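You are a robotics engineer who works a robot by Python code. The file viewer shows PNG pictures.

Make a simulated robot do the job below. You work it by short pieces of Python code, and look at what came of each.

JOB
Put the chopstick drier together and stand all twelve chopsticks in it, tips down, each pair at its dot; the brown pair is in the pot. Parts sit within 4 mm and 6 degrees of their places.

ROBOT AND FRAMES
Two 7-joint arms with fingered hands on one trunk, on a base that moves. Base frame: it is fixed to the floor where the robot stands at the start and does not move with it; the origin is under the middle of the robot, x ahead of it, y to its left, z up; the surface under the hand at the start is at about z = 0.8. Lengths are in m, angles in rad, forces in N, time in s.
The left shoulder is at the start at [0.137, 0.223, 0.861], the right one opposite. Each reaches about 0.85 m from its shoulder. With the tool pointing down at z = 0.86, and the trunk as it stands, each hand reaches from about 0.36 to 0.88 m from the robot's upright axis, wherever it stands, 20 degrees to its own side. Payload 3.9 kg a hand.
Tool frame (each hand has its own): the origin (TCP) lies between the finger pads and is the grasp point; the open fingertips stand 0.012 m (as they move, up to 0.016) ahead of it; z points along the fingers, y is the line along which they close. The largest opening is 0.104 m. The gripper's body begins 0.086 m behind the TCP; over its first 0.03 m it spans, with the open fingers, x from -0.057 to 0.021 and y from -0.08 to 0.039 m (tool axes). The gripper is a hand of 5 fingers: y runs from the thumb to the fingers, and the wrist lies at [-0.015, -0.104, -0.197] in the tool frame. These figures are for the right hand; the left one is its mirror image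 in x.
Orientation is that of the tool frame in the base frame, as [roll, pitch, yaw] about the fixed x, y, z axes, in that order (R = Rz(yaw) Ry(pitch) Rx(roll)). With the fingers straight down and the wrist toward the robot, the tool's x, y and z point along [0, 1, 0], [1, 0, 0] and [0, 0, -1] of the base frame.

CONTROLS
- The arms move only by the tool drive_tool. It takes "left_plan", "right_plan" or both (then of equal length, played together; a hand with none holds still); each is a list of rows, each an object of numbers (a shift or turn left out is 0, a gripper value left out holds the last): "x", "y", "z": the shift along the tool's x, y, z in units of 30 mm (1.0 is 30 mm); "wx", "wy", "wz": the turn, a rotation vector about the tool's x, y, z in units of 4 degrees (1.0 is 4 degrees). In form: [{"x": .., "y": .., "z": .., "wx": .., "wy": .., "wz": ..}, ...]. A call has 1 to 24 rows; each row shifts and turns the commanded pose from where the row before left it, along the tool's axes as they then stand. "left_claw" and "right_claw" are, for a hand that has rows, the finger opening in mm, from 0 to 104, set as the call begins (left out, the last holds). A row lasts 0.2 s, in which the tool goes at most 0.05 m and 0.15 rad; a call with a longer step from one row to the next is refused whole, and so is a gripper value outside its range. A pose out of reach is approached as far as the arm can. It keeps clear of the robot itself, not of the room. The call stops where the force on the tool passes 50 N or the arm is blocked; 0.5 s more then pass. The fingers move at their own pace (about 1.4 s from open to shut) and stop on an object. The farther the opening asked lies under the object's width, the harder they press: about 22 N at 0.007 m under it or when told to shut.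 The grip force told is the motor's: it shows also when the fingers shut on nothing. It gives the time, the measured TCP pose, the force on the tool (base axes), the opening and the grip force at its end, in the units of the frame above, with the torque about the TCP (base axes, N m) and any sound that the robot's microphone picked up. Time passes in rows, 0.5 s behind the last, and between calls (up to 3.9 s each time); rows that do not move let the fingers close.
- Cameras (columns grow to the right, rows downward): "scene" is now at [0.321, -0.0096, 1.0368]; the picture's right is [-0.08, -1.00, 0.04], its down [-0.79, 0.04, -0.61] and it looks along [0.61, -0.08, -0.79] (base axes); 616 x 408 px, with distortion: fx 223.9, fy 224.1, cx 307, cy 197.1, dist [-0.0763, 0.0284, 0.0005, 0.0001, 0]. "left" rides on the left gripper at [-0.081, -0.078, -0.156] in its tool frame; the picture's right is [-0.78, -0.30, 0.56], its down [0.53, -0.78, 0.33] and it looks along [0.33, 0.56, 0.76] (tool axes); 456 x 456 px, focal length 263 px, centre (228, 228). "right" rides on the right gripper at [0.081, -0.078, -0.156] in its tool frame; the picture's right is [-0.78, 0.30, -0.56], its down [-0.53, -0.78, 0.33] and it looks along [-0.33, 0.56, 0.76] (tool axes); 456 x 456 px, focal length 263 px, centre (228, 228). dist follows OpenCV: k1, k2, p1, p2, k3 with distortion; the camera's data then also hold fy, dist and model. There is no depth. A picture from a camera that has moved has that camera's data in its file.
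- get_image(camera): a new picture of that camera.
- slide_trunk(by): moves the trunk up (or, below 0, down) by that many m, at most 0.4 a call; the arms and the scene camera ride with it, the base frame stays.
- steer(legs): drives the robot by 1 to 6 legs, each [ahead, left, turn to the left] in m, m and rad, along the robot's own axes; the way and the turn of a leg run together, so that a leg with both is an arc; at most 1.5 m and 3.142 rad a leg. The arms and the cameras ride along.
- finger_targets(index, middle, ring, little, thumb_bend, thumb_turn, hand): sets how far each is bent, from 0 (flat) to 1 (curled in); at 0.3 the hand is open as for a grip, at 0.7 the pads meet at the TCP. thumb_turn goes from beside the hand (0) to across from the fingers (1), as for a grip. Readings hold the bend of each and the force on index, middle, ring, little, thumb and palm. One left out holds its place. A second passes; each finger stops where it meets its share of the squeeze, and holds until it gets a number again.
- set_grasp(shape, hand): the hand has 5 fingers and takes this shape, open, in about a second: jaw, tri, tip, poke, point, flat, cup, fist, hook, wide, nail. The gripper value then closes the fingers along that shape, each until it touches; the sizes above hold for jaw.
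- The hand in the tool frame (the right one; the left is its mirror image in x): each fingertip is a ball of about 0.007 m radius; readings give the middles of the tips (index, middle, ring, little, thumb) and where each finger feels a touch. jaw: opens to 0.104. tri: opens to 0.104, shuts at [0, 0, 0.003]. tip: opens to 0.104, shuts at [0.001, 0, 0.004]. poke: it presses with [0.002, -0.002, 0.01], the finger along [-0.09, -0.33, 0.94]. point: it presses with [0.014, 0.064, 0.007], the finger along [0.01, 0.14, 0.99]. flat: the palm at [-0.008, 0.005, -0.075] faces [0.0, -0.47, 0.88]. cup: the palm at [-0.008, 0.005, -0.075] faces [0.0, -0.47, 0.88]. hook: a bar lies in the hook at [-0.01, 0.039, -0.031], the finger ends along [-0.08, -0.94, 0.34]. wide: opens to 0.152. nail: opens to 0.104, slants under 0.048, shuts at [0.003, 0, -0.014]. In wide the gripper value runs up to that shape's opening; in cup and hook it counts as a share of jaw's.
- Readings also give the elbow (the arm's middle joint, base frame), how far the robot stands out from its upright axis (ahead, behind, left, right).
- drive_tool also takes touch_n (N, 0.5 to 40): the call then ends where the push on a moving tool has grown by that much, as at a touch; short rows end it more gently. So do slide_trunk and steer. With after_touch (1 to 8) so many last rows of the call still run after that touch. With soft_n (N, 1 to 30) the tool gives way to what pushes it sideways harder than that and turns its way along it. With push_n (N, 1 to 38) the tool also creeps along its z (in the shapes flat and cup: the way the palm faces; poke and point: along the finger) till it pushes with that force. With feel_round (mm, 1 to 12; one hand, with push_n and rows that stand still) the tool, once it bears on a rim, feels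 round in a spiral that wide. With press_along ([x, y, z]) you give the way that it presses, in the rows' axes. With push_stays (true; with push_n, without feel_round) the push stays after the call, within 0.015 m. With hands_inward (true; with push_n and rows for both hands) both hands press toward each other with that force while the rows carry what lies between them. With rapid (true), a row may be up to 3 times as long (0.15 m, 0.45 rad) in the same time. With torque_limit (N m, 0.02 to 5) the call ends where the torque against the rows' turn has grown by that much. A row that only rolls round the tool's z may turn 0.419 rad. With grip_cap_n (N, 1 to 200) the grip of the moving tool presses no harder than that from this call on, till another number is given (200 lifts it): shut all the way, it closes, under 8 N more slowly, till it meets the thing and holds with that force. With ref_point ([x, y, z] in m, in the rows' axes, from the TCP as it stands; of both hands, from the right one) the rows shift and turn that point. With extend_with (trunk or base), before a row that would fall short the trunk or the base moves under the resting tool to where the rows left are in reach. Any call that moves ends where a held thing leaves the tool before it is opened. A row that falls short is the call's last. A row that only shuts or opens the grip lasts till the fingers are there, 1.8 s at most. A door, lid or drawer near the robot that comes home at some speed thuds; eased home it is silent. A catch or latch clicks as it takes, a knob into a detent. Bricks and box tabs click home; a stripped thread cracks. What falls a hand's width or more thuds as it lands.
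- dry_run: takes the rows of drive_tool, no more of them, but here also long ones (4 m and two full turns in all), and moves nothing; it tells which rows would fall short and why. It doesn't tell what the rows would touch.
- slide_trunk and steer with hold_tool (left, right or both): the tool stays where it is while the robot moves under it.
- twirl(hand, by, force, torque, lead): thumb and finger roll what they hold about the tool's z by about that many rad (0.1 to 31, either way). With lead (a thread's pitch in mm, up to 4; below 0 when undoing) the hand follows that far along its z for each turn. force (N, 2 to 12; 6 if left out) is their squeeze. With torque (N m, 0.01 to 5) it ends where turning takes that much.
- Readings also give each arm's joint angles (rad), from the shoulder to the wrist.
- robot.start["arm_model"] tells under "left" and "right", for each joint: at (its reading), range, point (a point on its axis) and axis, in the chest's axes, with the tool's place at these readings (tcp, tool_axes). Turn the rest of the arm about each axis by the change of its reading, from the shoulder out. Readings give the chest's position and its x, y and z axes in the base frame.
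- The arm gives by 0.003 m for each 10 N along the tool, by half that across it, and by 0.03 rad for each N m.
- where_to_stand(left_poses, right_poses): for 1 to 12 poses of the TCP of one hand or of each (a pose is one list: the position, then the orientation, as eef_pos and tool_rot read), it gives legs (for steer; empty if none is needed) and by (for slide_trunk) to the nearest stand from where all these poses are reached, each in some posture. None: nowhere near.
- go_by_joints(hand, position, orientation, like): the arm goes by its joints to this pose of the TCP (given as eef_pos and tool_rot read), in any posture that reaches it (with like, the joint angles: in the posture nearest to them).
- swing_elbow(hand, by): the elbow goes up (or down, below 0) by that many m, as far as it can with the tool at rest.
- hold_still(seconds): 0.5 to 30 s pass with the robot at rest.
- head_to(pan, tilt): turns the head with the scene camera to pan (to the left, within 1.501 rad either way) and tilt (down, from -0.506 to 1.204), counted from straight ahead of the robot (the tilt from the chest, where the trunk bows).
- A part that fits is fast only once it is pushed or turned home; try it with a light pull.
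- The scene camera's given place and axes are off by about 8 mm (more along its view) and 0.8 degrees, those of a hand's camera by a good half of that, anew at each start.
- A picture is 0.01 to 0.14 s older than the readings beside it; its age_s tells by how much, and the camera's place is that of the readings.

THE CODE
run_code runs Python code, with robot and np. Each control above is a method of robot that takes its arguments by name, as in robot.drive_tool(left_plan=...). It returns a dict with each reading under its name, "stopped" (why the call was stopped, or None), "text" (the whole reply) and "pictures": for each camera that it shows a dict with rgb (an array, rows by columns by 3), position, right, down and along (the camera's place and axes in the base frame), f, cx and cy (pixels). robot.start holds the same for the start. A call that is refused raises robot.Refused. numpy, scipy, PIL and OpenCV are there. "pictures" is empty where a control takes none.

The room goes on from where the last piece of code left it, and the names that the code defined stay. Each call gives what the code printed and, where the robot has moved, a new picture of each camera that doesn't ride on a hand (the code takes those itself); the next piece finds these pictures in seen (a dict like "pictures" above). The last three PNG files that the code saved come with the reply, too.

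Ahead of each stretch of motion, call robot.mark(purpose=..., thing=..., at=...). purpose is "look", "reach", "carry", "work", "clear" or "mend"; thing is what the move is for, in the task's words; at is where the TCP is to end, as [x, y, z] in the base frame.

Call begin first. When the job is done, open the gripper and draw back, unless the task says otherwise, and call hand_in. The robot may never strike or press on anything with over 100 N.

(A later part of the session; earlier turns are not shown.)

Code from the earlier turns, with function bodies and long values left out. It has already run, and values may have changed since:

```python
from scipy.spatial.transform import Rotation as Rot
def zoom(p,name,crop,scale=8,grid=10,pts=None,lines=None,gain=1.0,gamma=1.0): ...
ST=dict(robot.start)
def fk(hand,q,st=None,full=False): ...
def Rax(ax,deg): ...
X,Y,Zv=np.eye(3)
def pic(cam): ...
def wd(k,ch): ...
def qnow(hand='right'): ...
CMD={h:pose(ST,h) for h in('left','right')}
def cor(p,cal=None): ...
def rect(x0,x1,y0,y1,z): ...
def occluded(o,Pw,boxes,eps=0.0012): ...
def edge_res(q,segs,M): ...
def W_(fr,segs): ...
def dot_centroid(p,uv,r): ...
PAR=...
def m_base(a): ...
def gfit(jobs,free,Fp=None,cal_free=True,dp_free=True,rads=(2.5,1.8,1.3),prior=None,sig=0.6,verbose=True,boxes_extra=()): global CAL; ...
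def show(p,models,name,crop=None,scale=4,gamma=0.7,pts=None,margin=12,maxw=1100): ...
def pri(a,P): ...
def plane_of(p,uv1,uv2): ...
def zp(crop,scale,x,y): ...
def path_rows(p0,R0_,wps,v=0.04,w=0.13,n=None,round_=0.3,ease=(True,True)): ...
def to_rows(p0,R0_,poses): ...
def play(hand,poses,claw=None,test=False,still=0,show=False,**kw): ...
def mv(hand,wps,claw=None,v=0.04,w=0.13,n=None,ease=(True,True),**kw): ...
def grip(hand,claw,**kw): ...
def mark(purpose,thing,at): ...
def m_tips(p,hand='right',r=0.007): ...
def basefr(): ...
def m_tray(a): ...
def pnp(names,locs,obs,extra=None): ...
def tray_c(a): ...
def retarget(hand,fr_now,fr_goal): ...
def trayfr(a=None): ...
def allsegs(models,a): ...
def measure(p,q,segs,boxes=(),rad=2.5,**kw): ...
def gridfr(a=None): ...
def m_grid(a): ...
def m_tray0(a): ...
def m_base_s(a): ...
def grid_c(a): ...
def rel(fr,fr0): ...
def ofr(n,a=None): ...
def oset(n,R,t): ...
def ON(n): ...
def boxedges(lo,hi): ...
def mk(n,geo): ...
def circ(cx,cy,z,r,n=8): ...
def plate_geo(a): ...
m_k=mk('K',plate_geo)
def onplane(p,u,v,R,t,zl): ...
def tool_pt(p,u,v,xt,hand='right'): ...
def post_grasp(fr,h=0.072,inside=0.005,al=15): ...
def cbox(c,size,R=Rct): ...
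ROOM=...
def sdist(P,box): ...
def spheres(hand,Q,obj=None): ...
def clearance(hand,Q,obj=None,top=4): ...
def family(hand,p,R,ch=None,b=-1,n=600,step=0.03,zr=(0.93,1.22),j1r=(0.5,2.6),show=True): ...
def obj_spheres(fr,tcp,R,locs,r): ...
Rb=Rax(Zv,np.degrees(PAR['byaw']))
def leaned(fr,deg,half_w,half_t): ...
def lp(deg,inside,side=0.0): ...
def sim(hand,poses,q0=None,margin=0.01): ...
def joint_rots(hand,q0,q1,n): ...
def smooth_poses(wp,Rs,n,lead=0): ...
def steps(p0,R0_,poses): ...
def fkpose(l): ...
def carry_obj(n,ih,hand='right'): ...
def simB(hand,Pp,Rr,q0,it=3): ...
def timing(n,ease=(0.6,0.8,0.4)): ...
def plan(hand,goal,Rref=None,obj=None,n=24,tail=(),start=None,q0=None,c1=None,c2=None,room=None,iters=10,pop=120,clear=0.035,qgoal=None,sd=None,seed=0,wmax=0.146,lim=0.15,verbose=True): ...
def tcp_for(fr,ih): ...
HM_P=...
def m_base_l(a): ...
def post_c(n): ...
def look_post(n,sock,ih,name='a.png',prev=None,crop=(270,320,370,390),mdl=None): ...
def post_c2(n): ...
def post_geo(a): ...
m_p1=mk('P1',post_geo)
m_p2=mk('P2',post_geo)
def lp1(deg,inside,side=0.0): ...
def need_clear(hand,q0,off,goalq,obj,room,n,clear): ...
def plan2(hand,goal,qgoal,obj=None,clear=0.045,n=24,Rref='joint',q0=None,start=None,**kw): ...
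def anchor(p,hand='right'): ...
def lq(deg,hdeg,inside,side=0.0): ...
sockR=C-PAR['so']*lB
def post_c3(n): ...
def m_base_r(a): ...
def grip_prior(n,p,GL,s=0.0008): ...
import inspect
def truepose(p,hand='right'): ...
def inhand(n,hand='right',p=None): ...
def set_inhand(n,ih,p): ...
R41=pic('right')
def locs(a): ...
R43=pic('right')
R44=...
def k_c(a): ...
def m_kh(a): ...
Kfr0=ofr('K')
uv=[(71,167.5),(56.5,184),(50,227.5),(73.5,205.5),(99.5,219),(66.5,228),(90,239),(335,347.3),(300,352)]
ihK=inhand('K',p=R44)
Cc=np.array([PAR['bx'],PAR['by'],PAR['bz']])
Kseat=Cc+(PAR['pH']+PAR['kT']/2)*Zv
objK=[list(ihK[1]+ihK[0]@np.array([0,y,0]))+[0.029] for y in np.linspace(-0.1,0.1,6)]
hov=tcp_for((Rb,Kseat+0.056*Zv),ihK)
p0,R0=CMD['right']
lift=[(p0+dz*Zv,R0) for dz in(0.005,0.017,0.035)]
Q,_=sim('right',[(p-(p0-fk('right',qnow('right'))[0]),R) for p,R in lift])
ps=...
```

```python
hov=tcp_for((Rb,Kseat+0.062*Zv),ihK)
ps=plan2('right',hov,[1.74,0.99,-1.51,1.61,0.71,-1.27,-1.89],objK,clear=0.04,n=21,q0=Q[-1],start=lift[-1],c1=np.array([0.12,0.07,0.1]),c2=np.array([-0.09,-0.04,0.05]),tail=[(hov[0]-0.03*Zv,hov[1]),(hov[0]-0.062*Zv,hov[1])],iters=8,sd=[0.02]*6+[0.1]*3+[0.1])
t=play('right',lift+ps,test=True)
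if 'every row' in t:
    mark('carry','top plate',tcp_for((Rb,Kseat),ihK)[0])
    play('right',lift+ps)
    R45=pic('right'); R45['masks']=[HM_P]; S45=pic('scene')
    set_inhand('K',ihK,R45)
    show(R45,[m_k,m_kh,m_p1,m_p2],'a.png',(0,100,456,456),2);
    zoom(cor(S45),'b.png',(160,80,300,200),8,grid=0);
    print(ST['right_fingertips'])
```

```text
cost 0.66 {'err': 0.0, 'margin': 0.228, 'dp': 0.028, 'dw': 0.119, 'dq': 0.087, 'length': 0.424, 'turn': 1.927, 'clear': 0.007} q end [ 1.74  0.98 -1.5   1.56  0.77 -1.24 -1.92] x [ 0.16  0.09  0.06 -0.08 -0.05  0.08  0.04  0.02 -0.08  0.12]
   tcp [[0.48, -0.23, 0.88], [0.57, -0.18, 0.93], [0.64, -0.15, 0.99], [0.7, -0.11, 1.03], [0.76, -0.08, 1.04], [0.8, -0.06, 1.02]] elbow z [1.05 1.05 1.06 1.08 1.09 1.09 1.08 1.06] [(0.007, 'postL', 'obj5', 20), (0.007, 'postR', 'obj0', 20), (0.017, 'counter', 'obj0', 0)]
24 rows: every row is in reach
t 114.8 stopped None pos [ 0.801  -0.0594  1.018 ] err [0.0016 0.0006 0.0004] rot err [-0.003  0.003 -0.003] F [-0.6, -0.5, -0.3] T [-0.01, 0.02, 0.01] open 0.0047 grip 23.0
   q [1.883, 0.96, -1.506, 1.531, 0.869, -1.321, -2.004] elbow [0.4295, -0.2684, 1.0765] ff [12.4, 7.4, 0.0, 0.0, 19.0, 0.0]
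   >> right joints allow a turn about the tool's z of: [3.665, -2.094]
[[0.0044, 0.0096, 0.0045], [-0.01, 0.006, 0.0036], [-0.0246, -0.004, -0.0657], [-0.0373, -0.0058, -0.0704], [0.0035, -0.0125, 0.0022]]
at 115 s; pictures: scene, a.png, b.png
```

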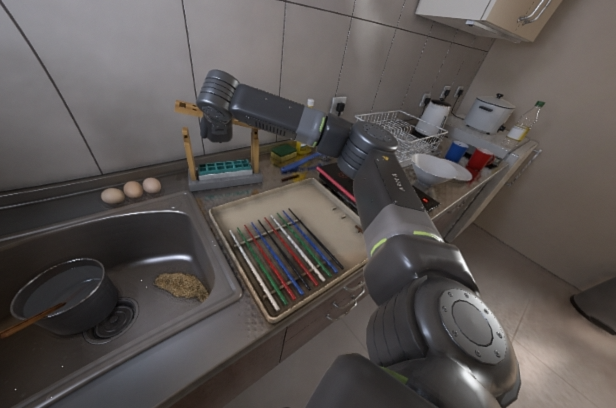

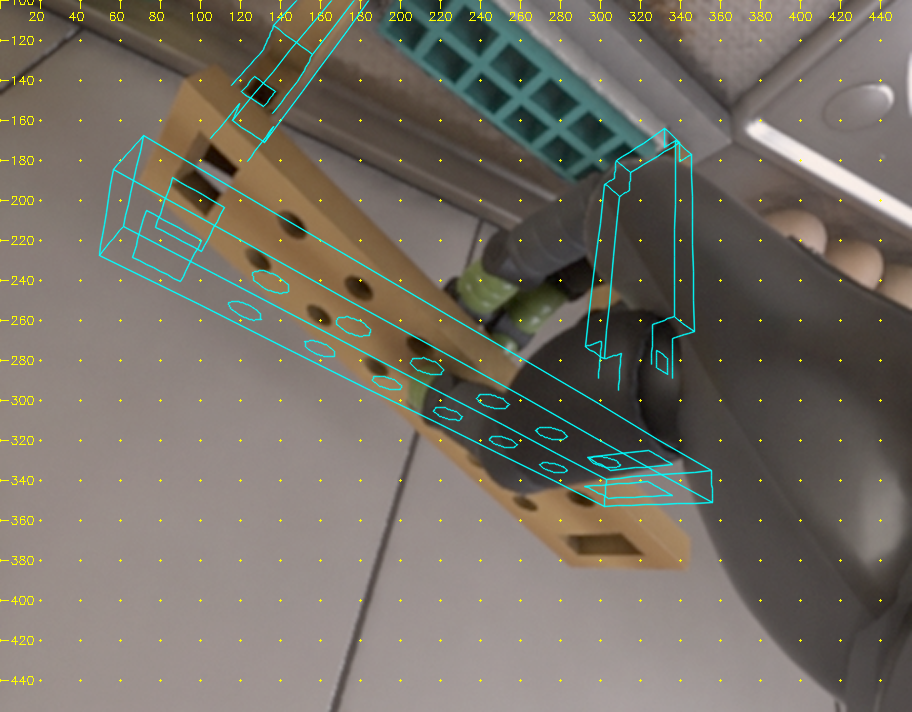

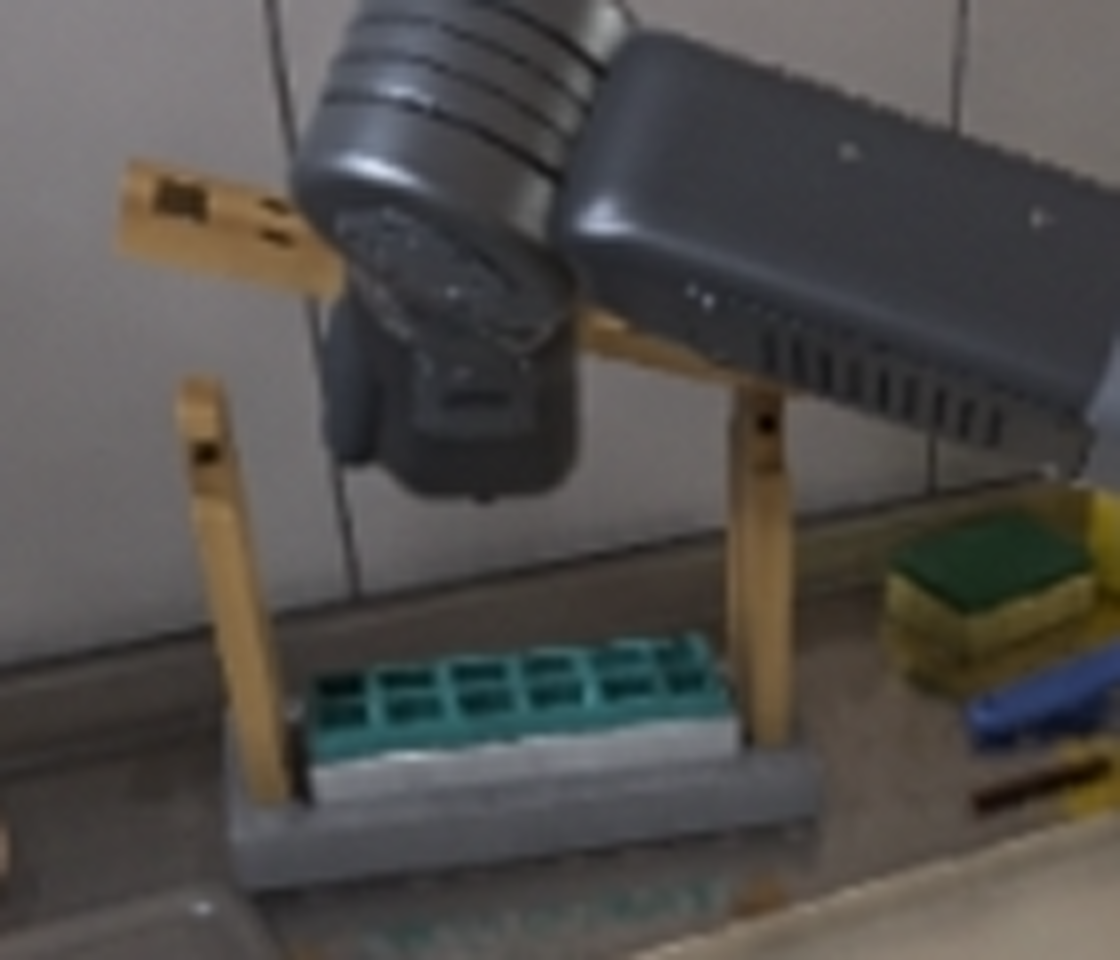

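```python
zoom(cor(R45),'a.png',(60,110,190,240),8,grid=10,gamma=0.7);
zoom(cor(R45),'b.png',(240,320,360,400),9,grid=10,gamma=0.7);
print(ST['right_touch'], ST['right_finger_bend'] if 'right_finger_bend' in ST else [k for k in ST])
```

```text
[[0.0069, 0.0046, 0.004], [-0.0086, 0.0009, 0.0021], None, None, [0.003, -0.0076, 0.0026]] ['stopped', 'text', 'time', 'left_eef_pos', 'left_tool_rot', 'left_force', 'left_wrist_torque', 'left_opening', 'left_grasp_force', 'left_shape', 'left_bend', 'left_finger forces', 'left_fingertips', 'left_joint angles', 'left_elbow', 'right_eef_pos', 'right_tool_rot', 'right_force', 'right_wrist_torque', 'right_opening', 'right_grasp_force', 'right_shape', 'right_bend', 'right_finger forces', 'right_fingertips', 'right_joint angles', 'right_elbow', 'trunk travel left (down, up)', 'robot x, y, heading', 'stands out', 'chest position', 'chest axes', 'head pan, tilt', 'pictures', 'arm_model', "right joints allow a turn about the tool's z of", 'left_mean force', 'right_mean force', 'right_touch', 'stopped in row 6 (right hand)', 'stopped in row 9 (right hand)', 'stopped in row 7 (right hand)']
at 115 s; pictures: a.png, b.png
```

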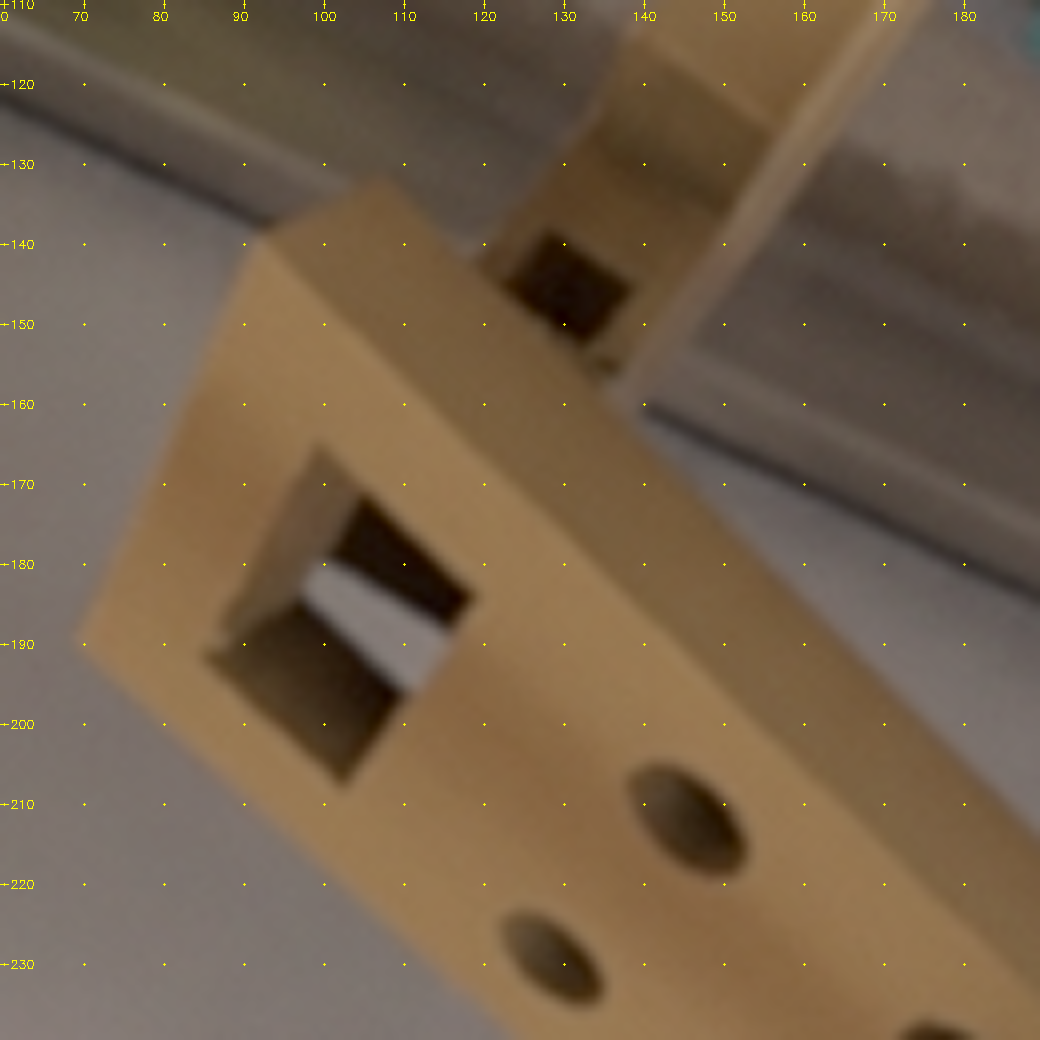

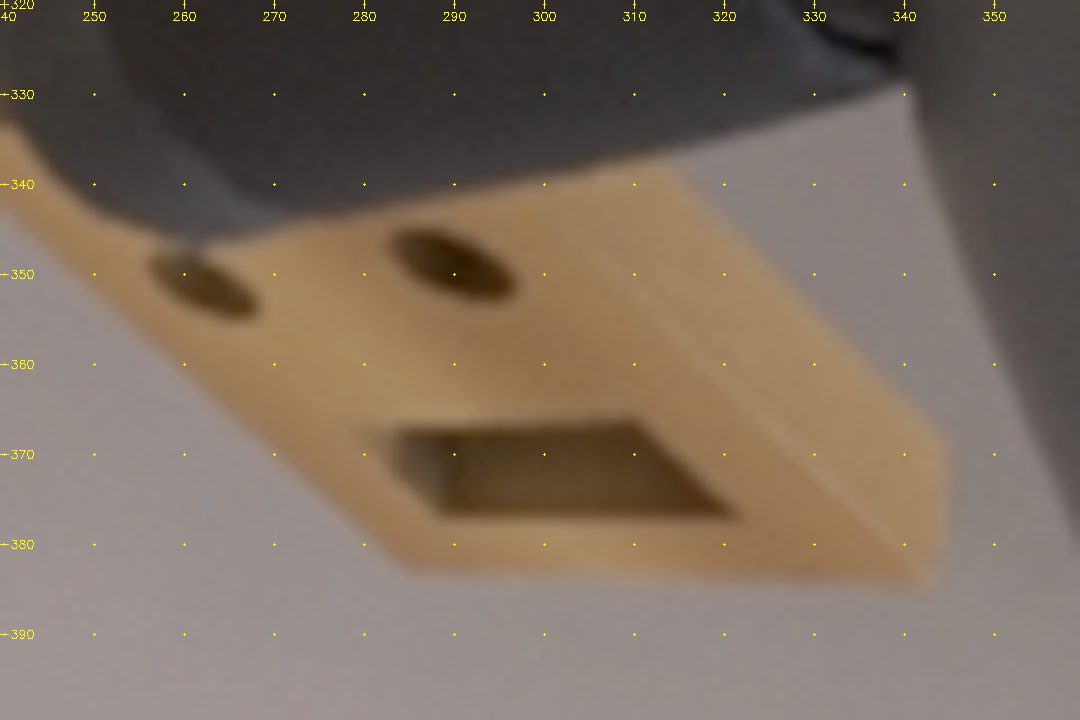

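```python
gfit([(R45,[m_grid,m_base_r])],[],cal_free=False)
uv={0:(107.5,130.5),1:(92,138.5),2:(68.5,189.5),3:(99.5,164.5),4:(119.5,184),5:(84.5,191.5),6:(102.5,208.5),7:(322.5,377.5),8:(284.5,383),9:(343.5,385),10:(288.5,377.3)}
pnp(ON('K'),k_c,[(i,(R45,u,v)) for i,(u,v) in uv.items()])
gfit([(R45,[m_k,m_kh])],ON('K')+['kr','kR','kP','kmW','kmT','kmo'],cal_free=False,dp_free=False)
print(rel(ofr('K'),(Rb,Kseat))); ihK0=ihK; ihK=inhand('K',p=R45); print(ihK, np.degrees(Rot.from_matrix(ihK[0]@ihK0[0].T).as_rotvec()))
fr=ofr('K')
for s in(-1,1): print('mortise bottom centre',s,Rb.T@(fr[1]+fr[0]@np.array([0,s*PAR['kmo'],-PAR['kT']/2])-Cc))
print('post top',PAR['pH']+PAR['puH'])
show(R45,[m_k,m_kh,m_p1,m_p2],'a.png',(40,20,380,400),3);
```

```text
edges n/median|r| [(330, 0.13)]
dp [[-0.2, 0.3, 2.5, -0.2, -0.5, 2.1]]
{'Kx': 0.8097, 'Ky': -0.0634, 'Kz': 1.021, 'Kyaw': -0.0692, 'Kroll': 0.2377, 'Kpitch': -0.0758} res [ 0.5  0.2 -0.6  0.5  0.1 -0.2 -0.3 -0.5  0.5 -0.1 -0.4  0.1  0.1 -0.1  0.   0.   0.4  0.2 -0.1 -0.1 -0.2 -0.1]
Kx=0.8103(0.2) Ky=-0.0634(0.1) Kz=1.0208(0.1) Kyaw=-0.0657(2.1) Kroll=0.2389(1.4) Kpitch=-0.0788(3.0) kr=0.0051(0.1) kR=0.0278(0.3) kP=0.0281(0.1) kmW=0.0321(0.3) kmT=0.0148(0.2) kmo=0.0993(0.1)
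edges n/median|r| [(220, 0.14)]
(array([ 0.0013, -0.0023,  0.0626]), array([13.6454, -3.6959, -3.3673]))
(array([[ 0.057 , -0.9767,  0.2068],
       [-0.1048, -0.2118, -0.9717],
       [ 0.9929,  0.0337, -0.1144]]), array([ 0.0044, -0.0029,  0.0103])) [ 3.784   2.5613 14.0575]
mortise bottom centre -1 [-0.0033 -0.0971  0.1636]
mortise bottom centre 1 [0.0068 0.0955 0.2108]
post top 0.15675271326247509
at 115 s; pictures: a.png
```

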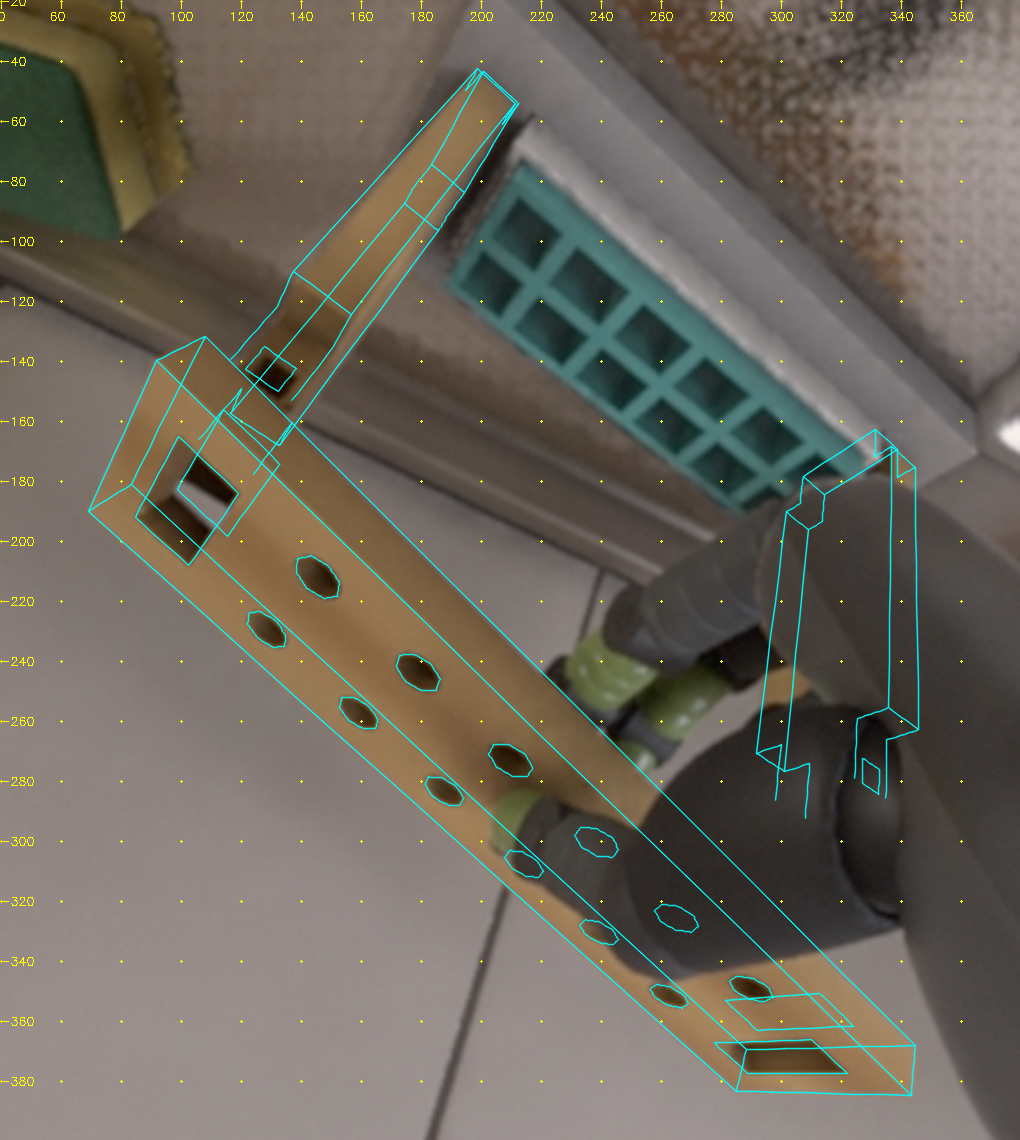

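```python
gfit([(R45,[m_p1,m_grid,m_base_r]),(R41,[m_p1,m_grid,m_base_r])],['P1roll','P1pitch','P1z'],cal_free=False,rads=(3,2,1.3),boxes_extra=m_k(PAR)[1])
print(rel(ofr('P1'),(Rb,sockR)))
set_inhand('K',ihK,R45)
g=retarget('right',ofr('K'),(Rb,Kseat+0.045*Zv))
ps=path_rows(*CMD['right'],[g],w=0.05,v=0.01)
dpR=truepose(R45)
for p,R in ps:
    dR=R@CMD['right'][1].T; fr=ofr('K'); c=p+dR@(fr[1]-CMD['right'][0]); Ro=dR@fr[0]
    print([round(float((c+Ro@np.array([x,y,-0.0062]))[2]-Cc[2]),4) for x,y in((-0.01,-0.105),(0.01,-0.105),(0,0.105))])
t=play('right',ps,test=True)
if 'every' in t:
    play('right',ps)
    R46=pic('right'); R46['masks']=[HM_P]; S46=pic('scene')
    gfit([(R46,[m_grid,m_base_r])],[],cal_free=False)
    set_inhand('K',ihK,R46)
    show(R46,[m_k,m_kh,m_p1,m_p2],'a.png',(40,20,380,400),3);
    show(S46,[m_k,m_p1,m_p2],'b.png',(160,80,300,200),8);
    print(ST['right_fingertips'])
```

```text
P1roll=-0.0079(1.4) P1pitch=0.0028(3.0) P1z=0.8295(0.4)
edges n/median|r| [(473, 0.15), (237, 0.19)]
dp [[-0.1, 0.1, 2.8, 0.2, 0.1, 2.6], [1.2, 0.5, -1.0, 0.4, 0.3, 0.3]]
(array([ 0.    , -0.0007,  0.002 ]), array([ 0.2207,  0.1256, -0.0001]))
[0.1624, 0.1634, 0.2096]
[0.1633, 0.1643, 0.2039]
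[0.1646, 0.1653, 0.1968]
[0.1658, 0.1664, 0.1897]
[0.1671, 0.1675, 0.1826]
[0.1684, 0.1686, 0.1755]
[0.1691, 0.1692, 0.1712]
[0.1695, 0.1695, 0.1695]
8 rows: every row is in reach
t 117.1 stopped None pos [ 0.8    -0.0582  0.9995] err [ 0.0021  0.0007 -0.0007] rot err [-0.001 -0.002 -0.001] F [0.1, 0.4, 0.0] T [0.08, -0.04, -0.01] open 0.0057 grip 21.9
   q [1.897, 0.913, -1.566, 1.489, 0.873, -1.412, -2.187] elbow [0.4373, -0.2575, 1.0779] ff [13.3, 7.0, 0.1, 0.0, 20.2, 0.0]
   >> right joints allow a turn about the tool's z of: [3.84, -1.92]

edges n/median|r| [(215, 0.16)]
dp [[-0.8, 0.9, 1.9, 1.1, 0.3, 1.0]]
[[0.0031, 0.0088, 0.0042], [-0.0091, 0.0062, 0.0028], [-0.0246, -0.004, -0.0657], [-0.0373, -0.0058, -0.0704], [-0.0016, -0.0123, 0.0026]]
at 117 s; pictures: scene, a.png, b.png
```

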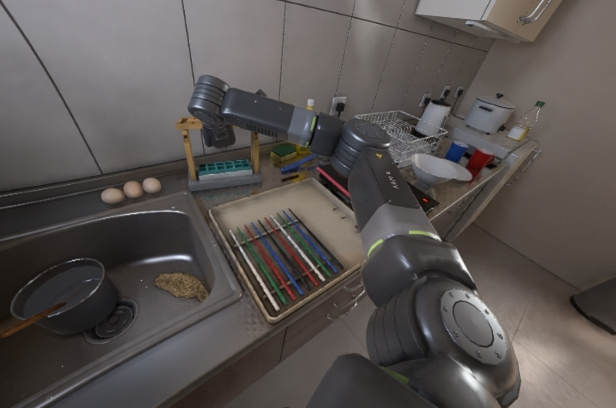

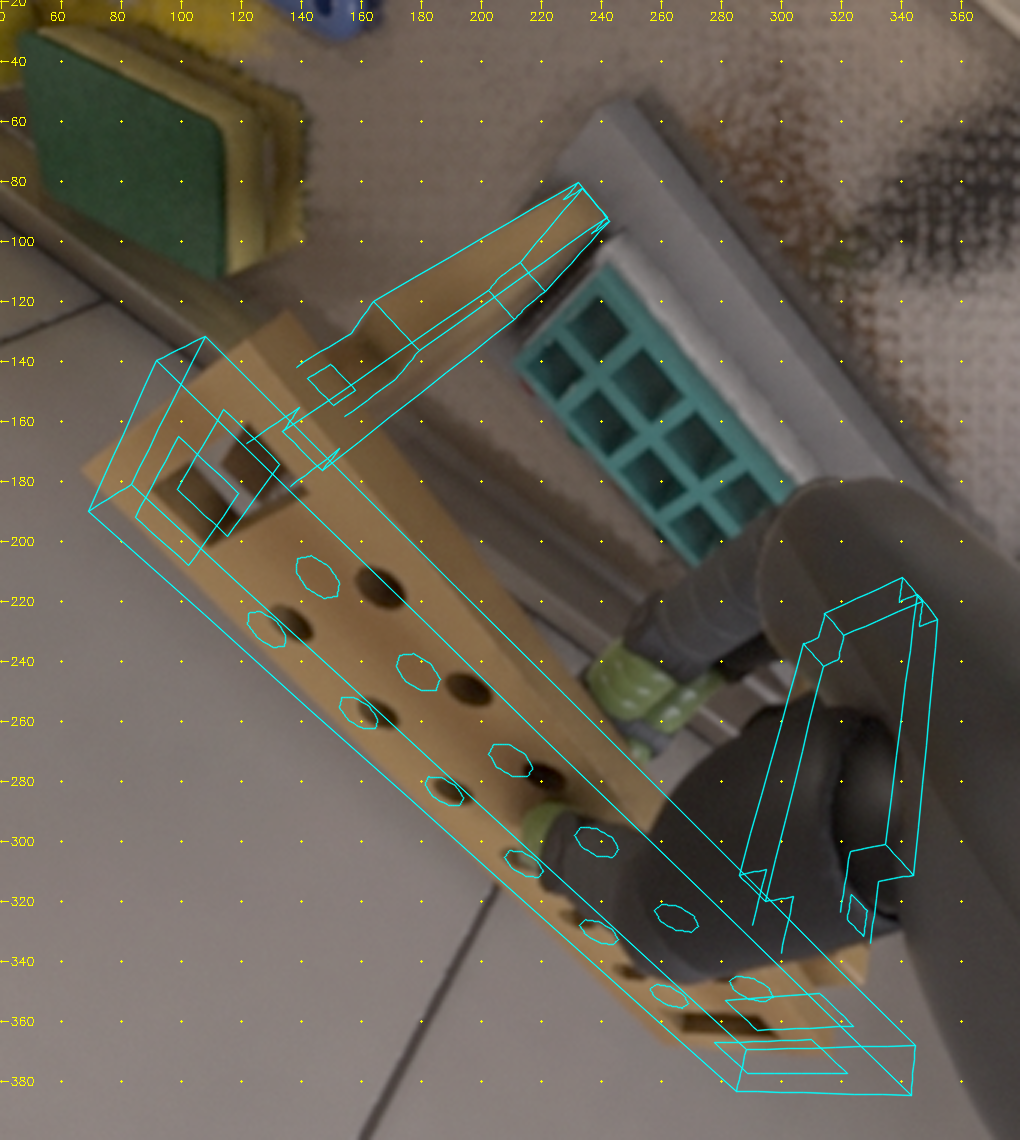

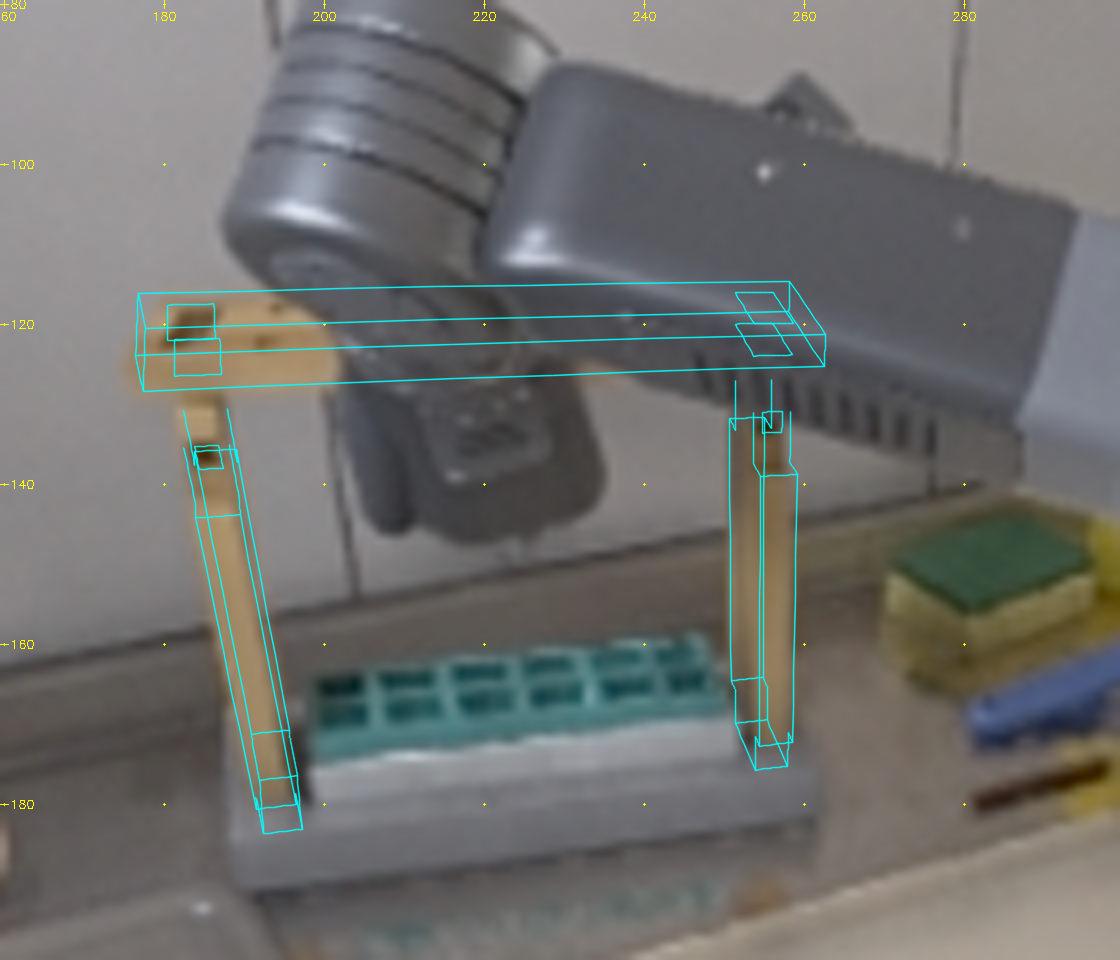

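```python
zoom(cor(R46),'a.png',(55,110,195,240),8,grid=10,gamma=0.7);
zoom(cor(R46),'b.png',(220,310,350,390),8,grid=10,gamma=0.7);
print(ST['right_touch'])
```

```text
[[0.0026, 0.0055, 0.004], [-0.0092, 0.0045, 0.0029], None, None, [-0.0019, -0.0078, 0.0037]]
at 117 s; pictures: a.png, b.png
```

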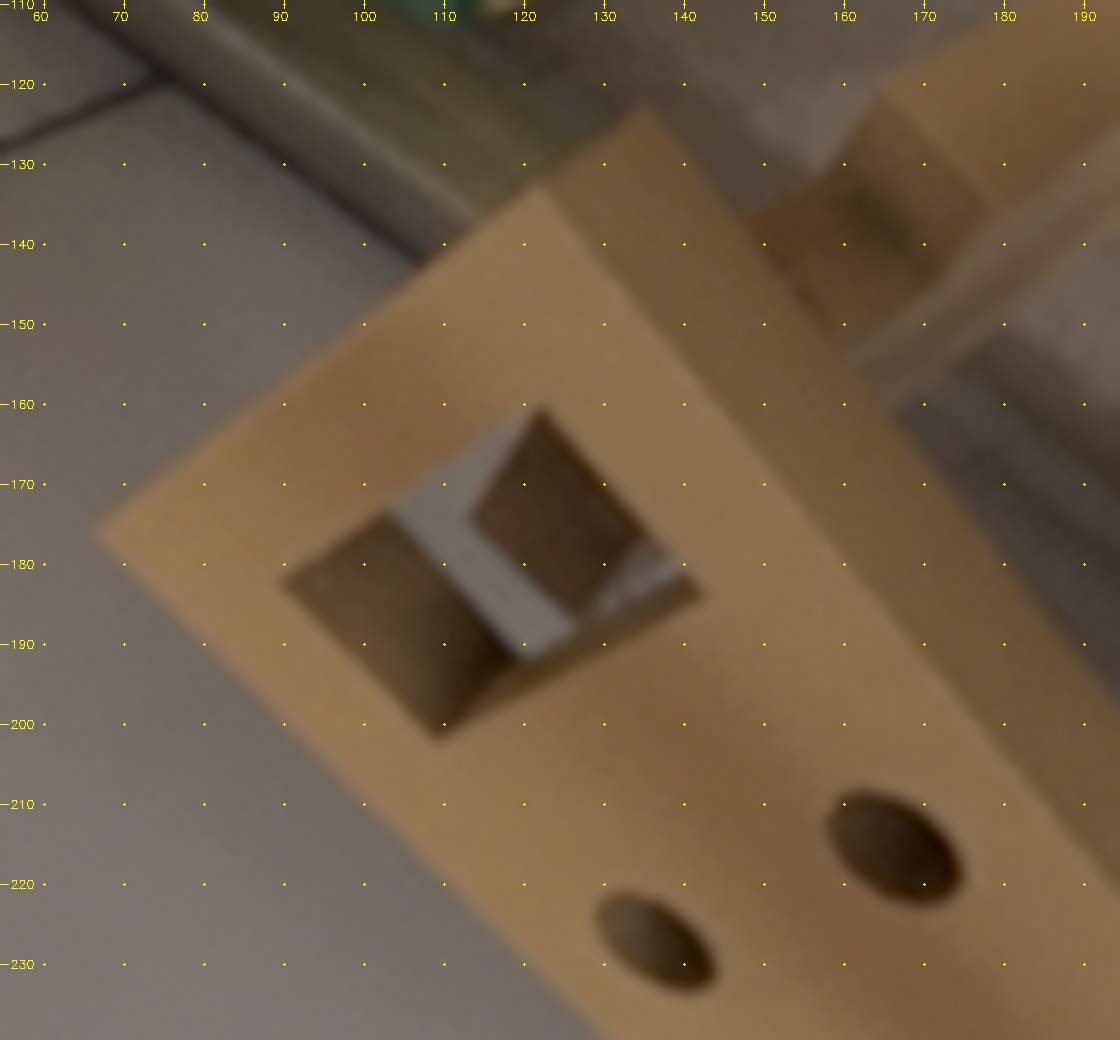

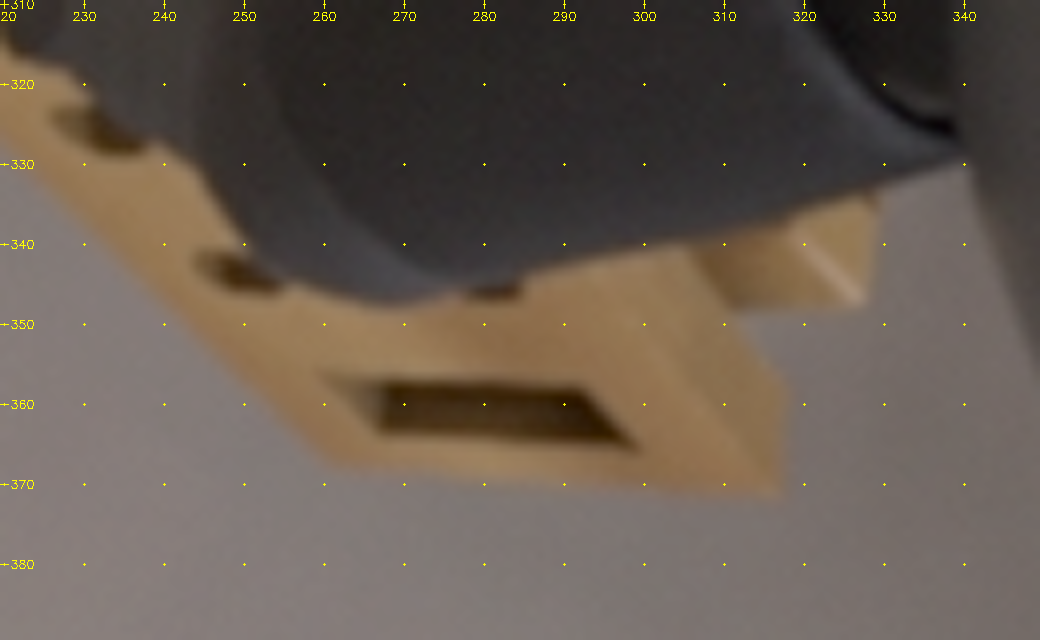

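```python
uv={0:(135.5,122),1:(122,132.3),2:(66,176.3),3:(122,159.8),4:(143,184),5:(89,182),6:(109.5,202.7),7:(299.5,366),8:(261,368),9:(317,372),10:(266.5,363.7)}
pnp(ON('K'),k_c,[(i,(R46,u,v)) for i,(u,v) in uv.items()])
gfit([(R46,[m_k,m_kh])],ON('K'),cal_free=False,dp_free=False)
def krep(p):
    global ihK
    print(rel(ofr('K'),(Rb,Kseat))); ihK=inhand('K',p=p); print('in hand',ihK[1], np.degrees(Rot.from_matrix(ihK[0]@ihK0[0].T).as_rotvec()))
    fr=ofr('K')
    for s in(-1,1): print('mortise bottom centre',s,Rb.T@(fr[1]+fr[0]@np.array([0,s*PAR['kmo'],-PAR['kT']/2])-Cc))
krep(R46)
show(R46,[m_k,m_kh,m_p1,m_p2],'a.png',(40,20,380,400),3);
show(S46,[m_k,m_p1,m_p2],'b.png',(160,80,300,200),8);
```

```text
{'Kx': 0.8103, 'Ky': -0.0596, 'Kz': 1.0032, 'Kyaw': -0.2468, 'Kroll': -0.0966, 'Kpitch': -0.0559} res [ 1.   0.3 -0.2  0.5 -0.  -0.4 -0.   0.2 -0.5 -0.2  0.1  0.1 -0.8 -0.6  0.2 -0.2 -0.1  0.1  0.1 -0.3  0.4  0.3]
Kx=0.8100(0.2) Ky=-0.0596(0.1) Kz=1.0034(0.1) Kyaw=-0.2482(1.4) Kroll=-0.0976(0.9) Kpitch=-0.0520(2.4)
edges n/median|r| [(260, 0.22)]
(array([0.0006, 0.0014, 0.0452]), array([ -5.4872,  -2.9414, -14.3204]))
in hand [ 0.0013 -0.0026  0.01  ] [ 5.1534 17.4951  9.2857]
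mortise bottom centre -1 [-0.0239 -0.0949  0.1784]
mortise bottom centre 1 [0.0256 0.0965 0.1609]
at 117 s; pictures: a.png, b.png
```

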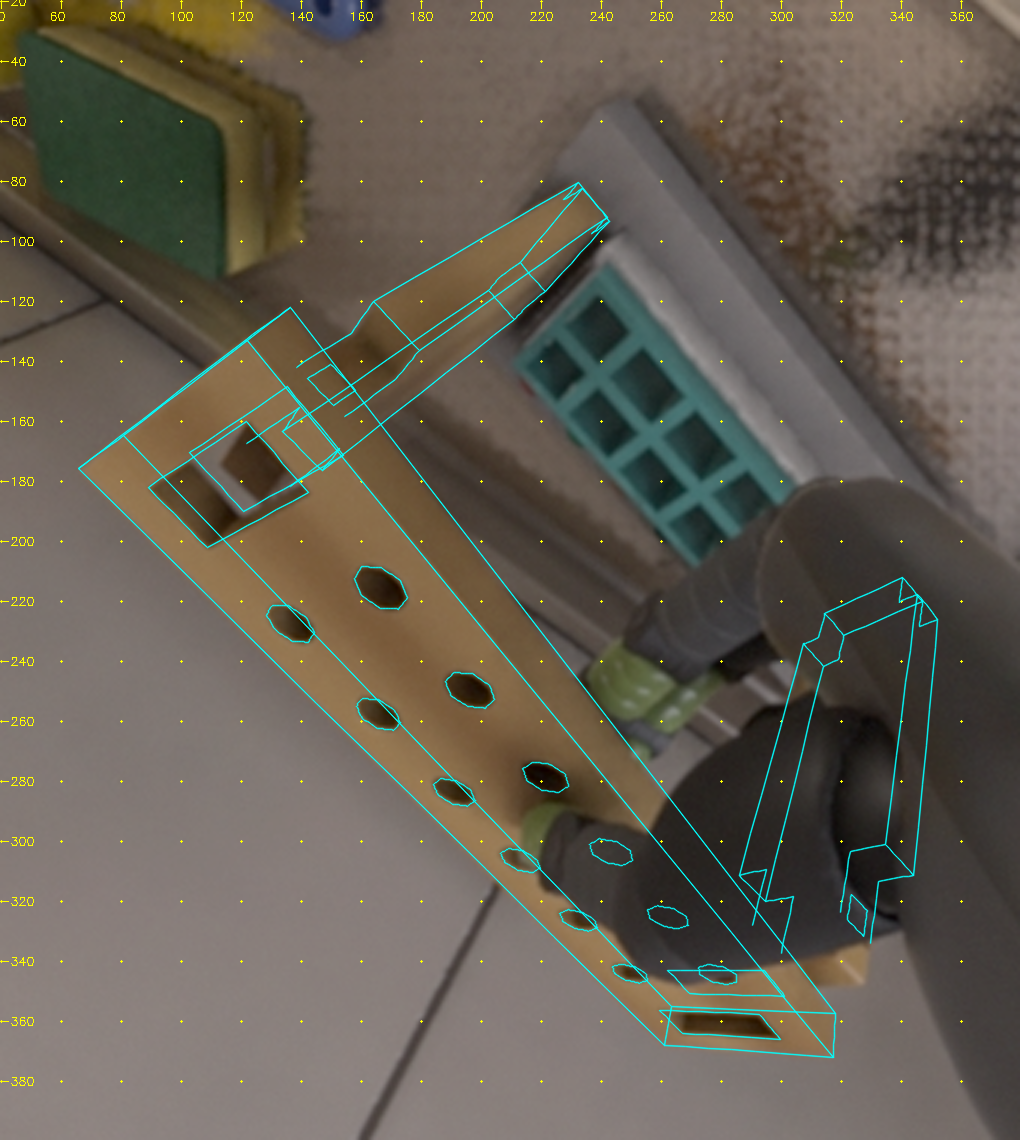

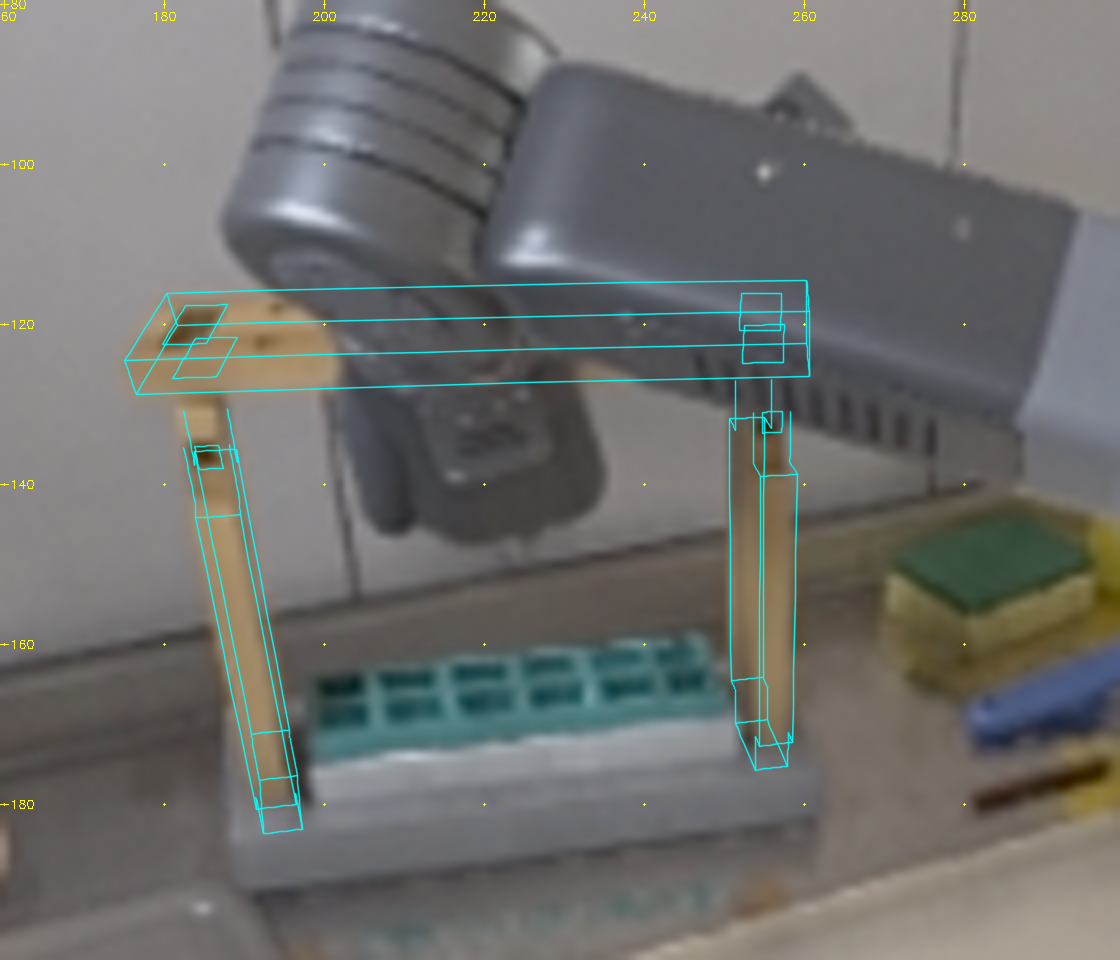

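```python
g=retarget('right',ofr('K'),(Rb@Rax(X,1.5),Kseat+0.045*Zv))
ps=path_rows(*CMD['right'],[g],w=0.05,v=0.01)
t=play('right',ps,test=True)
def kfit(p,init=True):
    gfit([(p,[m_grid,m_base_r])],[],cal_free=False,verbose=False)
    if init: set_inhand('K',ihK,p)
    gfit([(p,[m_k,m_kh])],ON('K'),cal_free=False,dp_free=False,rads=(4,3,2,1.3))
    krep(p)
if 'every' in t:
    play('right',ps,touch_n=3)
    R47=pic('right'); R47['masks']=[HM_P]; S47=pic('scene')
    ihK46=ihK
    kfit(R47)
    show(R47,[m_k,m_kh,m_p1,m_p2],'a.png',(40,20,380,400),3);
    show(S47,[m_k,m_p1,m_p2],'b.png',(160,80,300,200),8);
    print(ST['right_fingertips'])
```

```text
8 rows: every row is in reach
t 119.2 stopped None pos [ 0.7994 -0.0649  1.0005] err [ 0.0022 -0.002   0.0001] rot err [ 0.003 -0.002 -0.002] F [0.9, 0.1, 1.1] T [0.14, 0.03, -0.03] open 0.0034 grip 22.3
   q [1.857, 1.063, -1.494, 1.527, 1.073, -1.176, -2.443] elbow [0.4097, -0.2981, 1.076] ff [14.1, 6.5, 0.0, 0.0, 21.2, 0.0]
   >> right joints allow a turn about the tool's z of: [4.189, -1.92]
Kx=0.8048(0.4) Ky=-0.0613(0.1) Kz=1.0075(0.3) Kyaw=-0.0282(2.6) Kroll=0.0018(2.4) Kpitch=0.0782(6.8)
edges n/median|r| [(94, 0.44)]
(array([-0.0044, -0.0007,  0.0493]), array([ 1.4948,  4.5105, -1.7212]))
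in hand [ 0.0001 -0.0057  0.0058] [ 0.6568 19.023   9.8996]
mortise bottom centre -1 [-0.008  -0.0997  0.1713]
mortise bottom centre 1 [-0.0018  0.0987  0.1762]
[[0.0086, 0.0071, 0.0039], [-0.0079, 0.0057, 0.0032], [-0.0246, -0.004, -0.0657], [-0.0373, -0.0058, -0.0704], [-0.0041, -0.0128, 0.0016]]
at 119 s; pictures: scene, a.png, b.png
```

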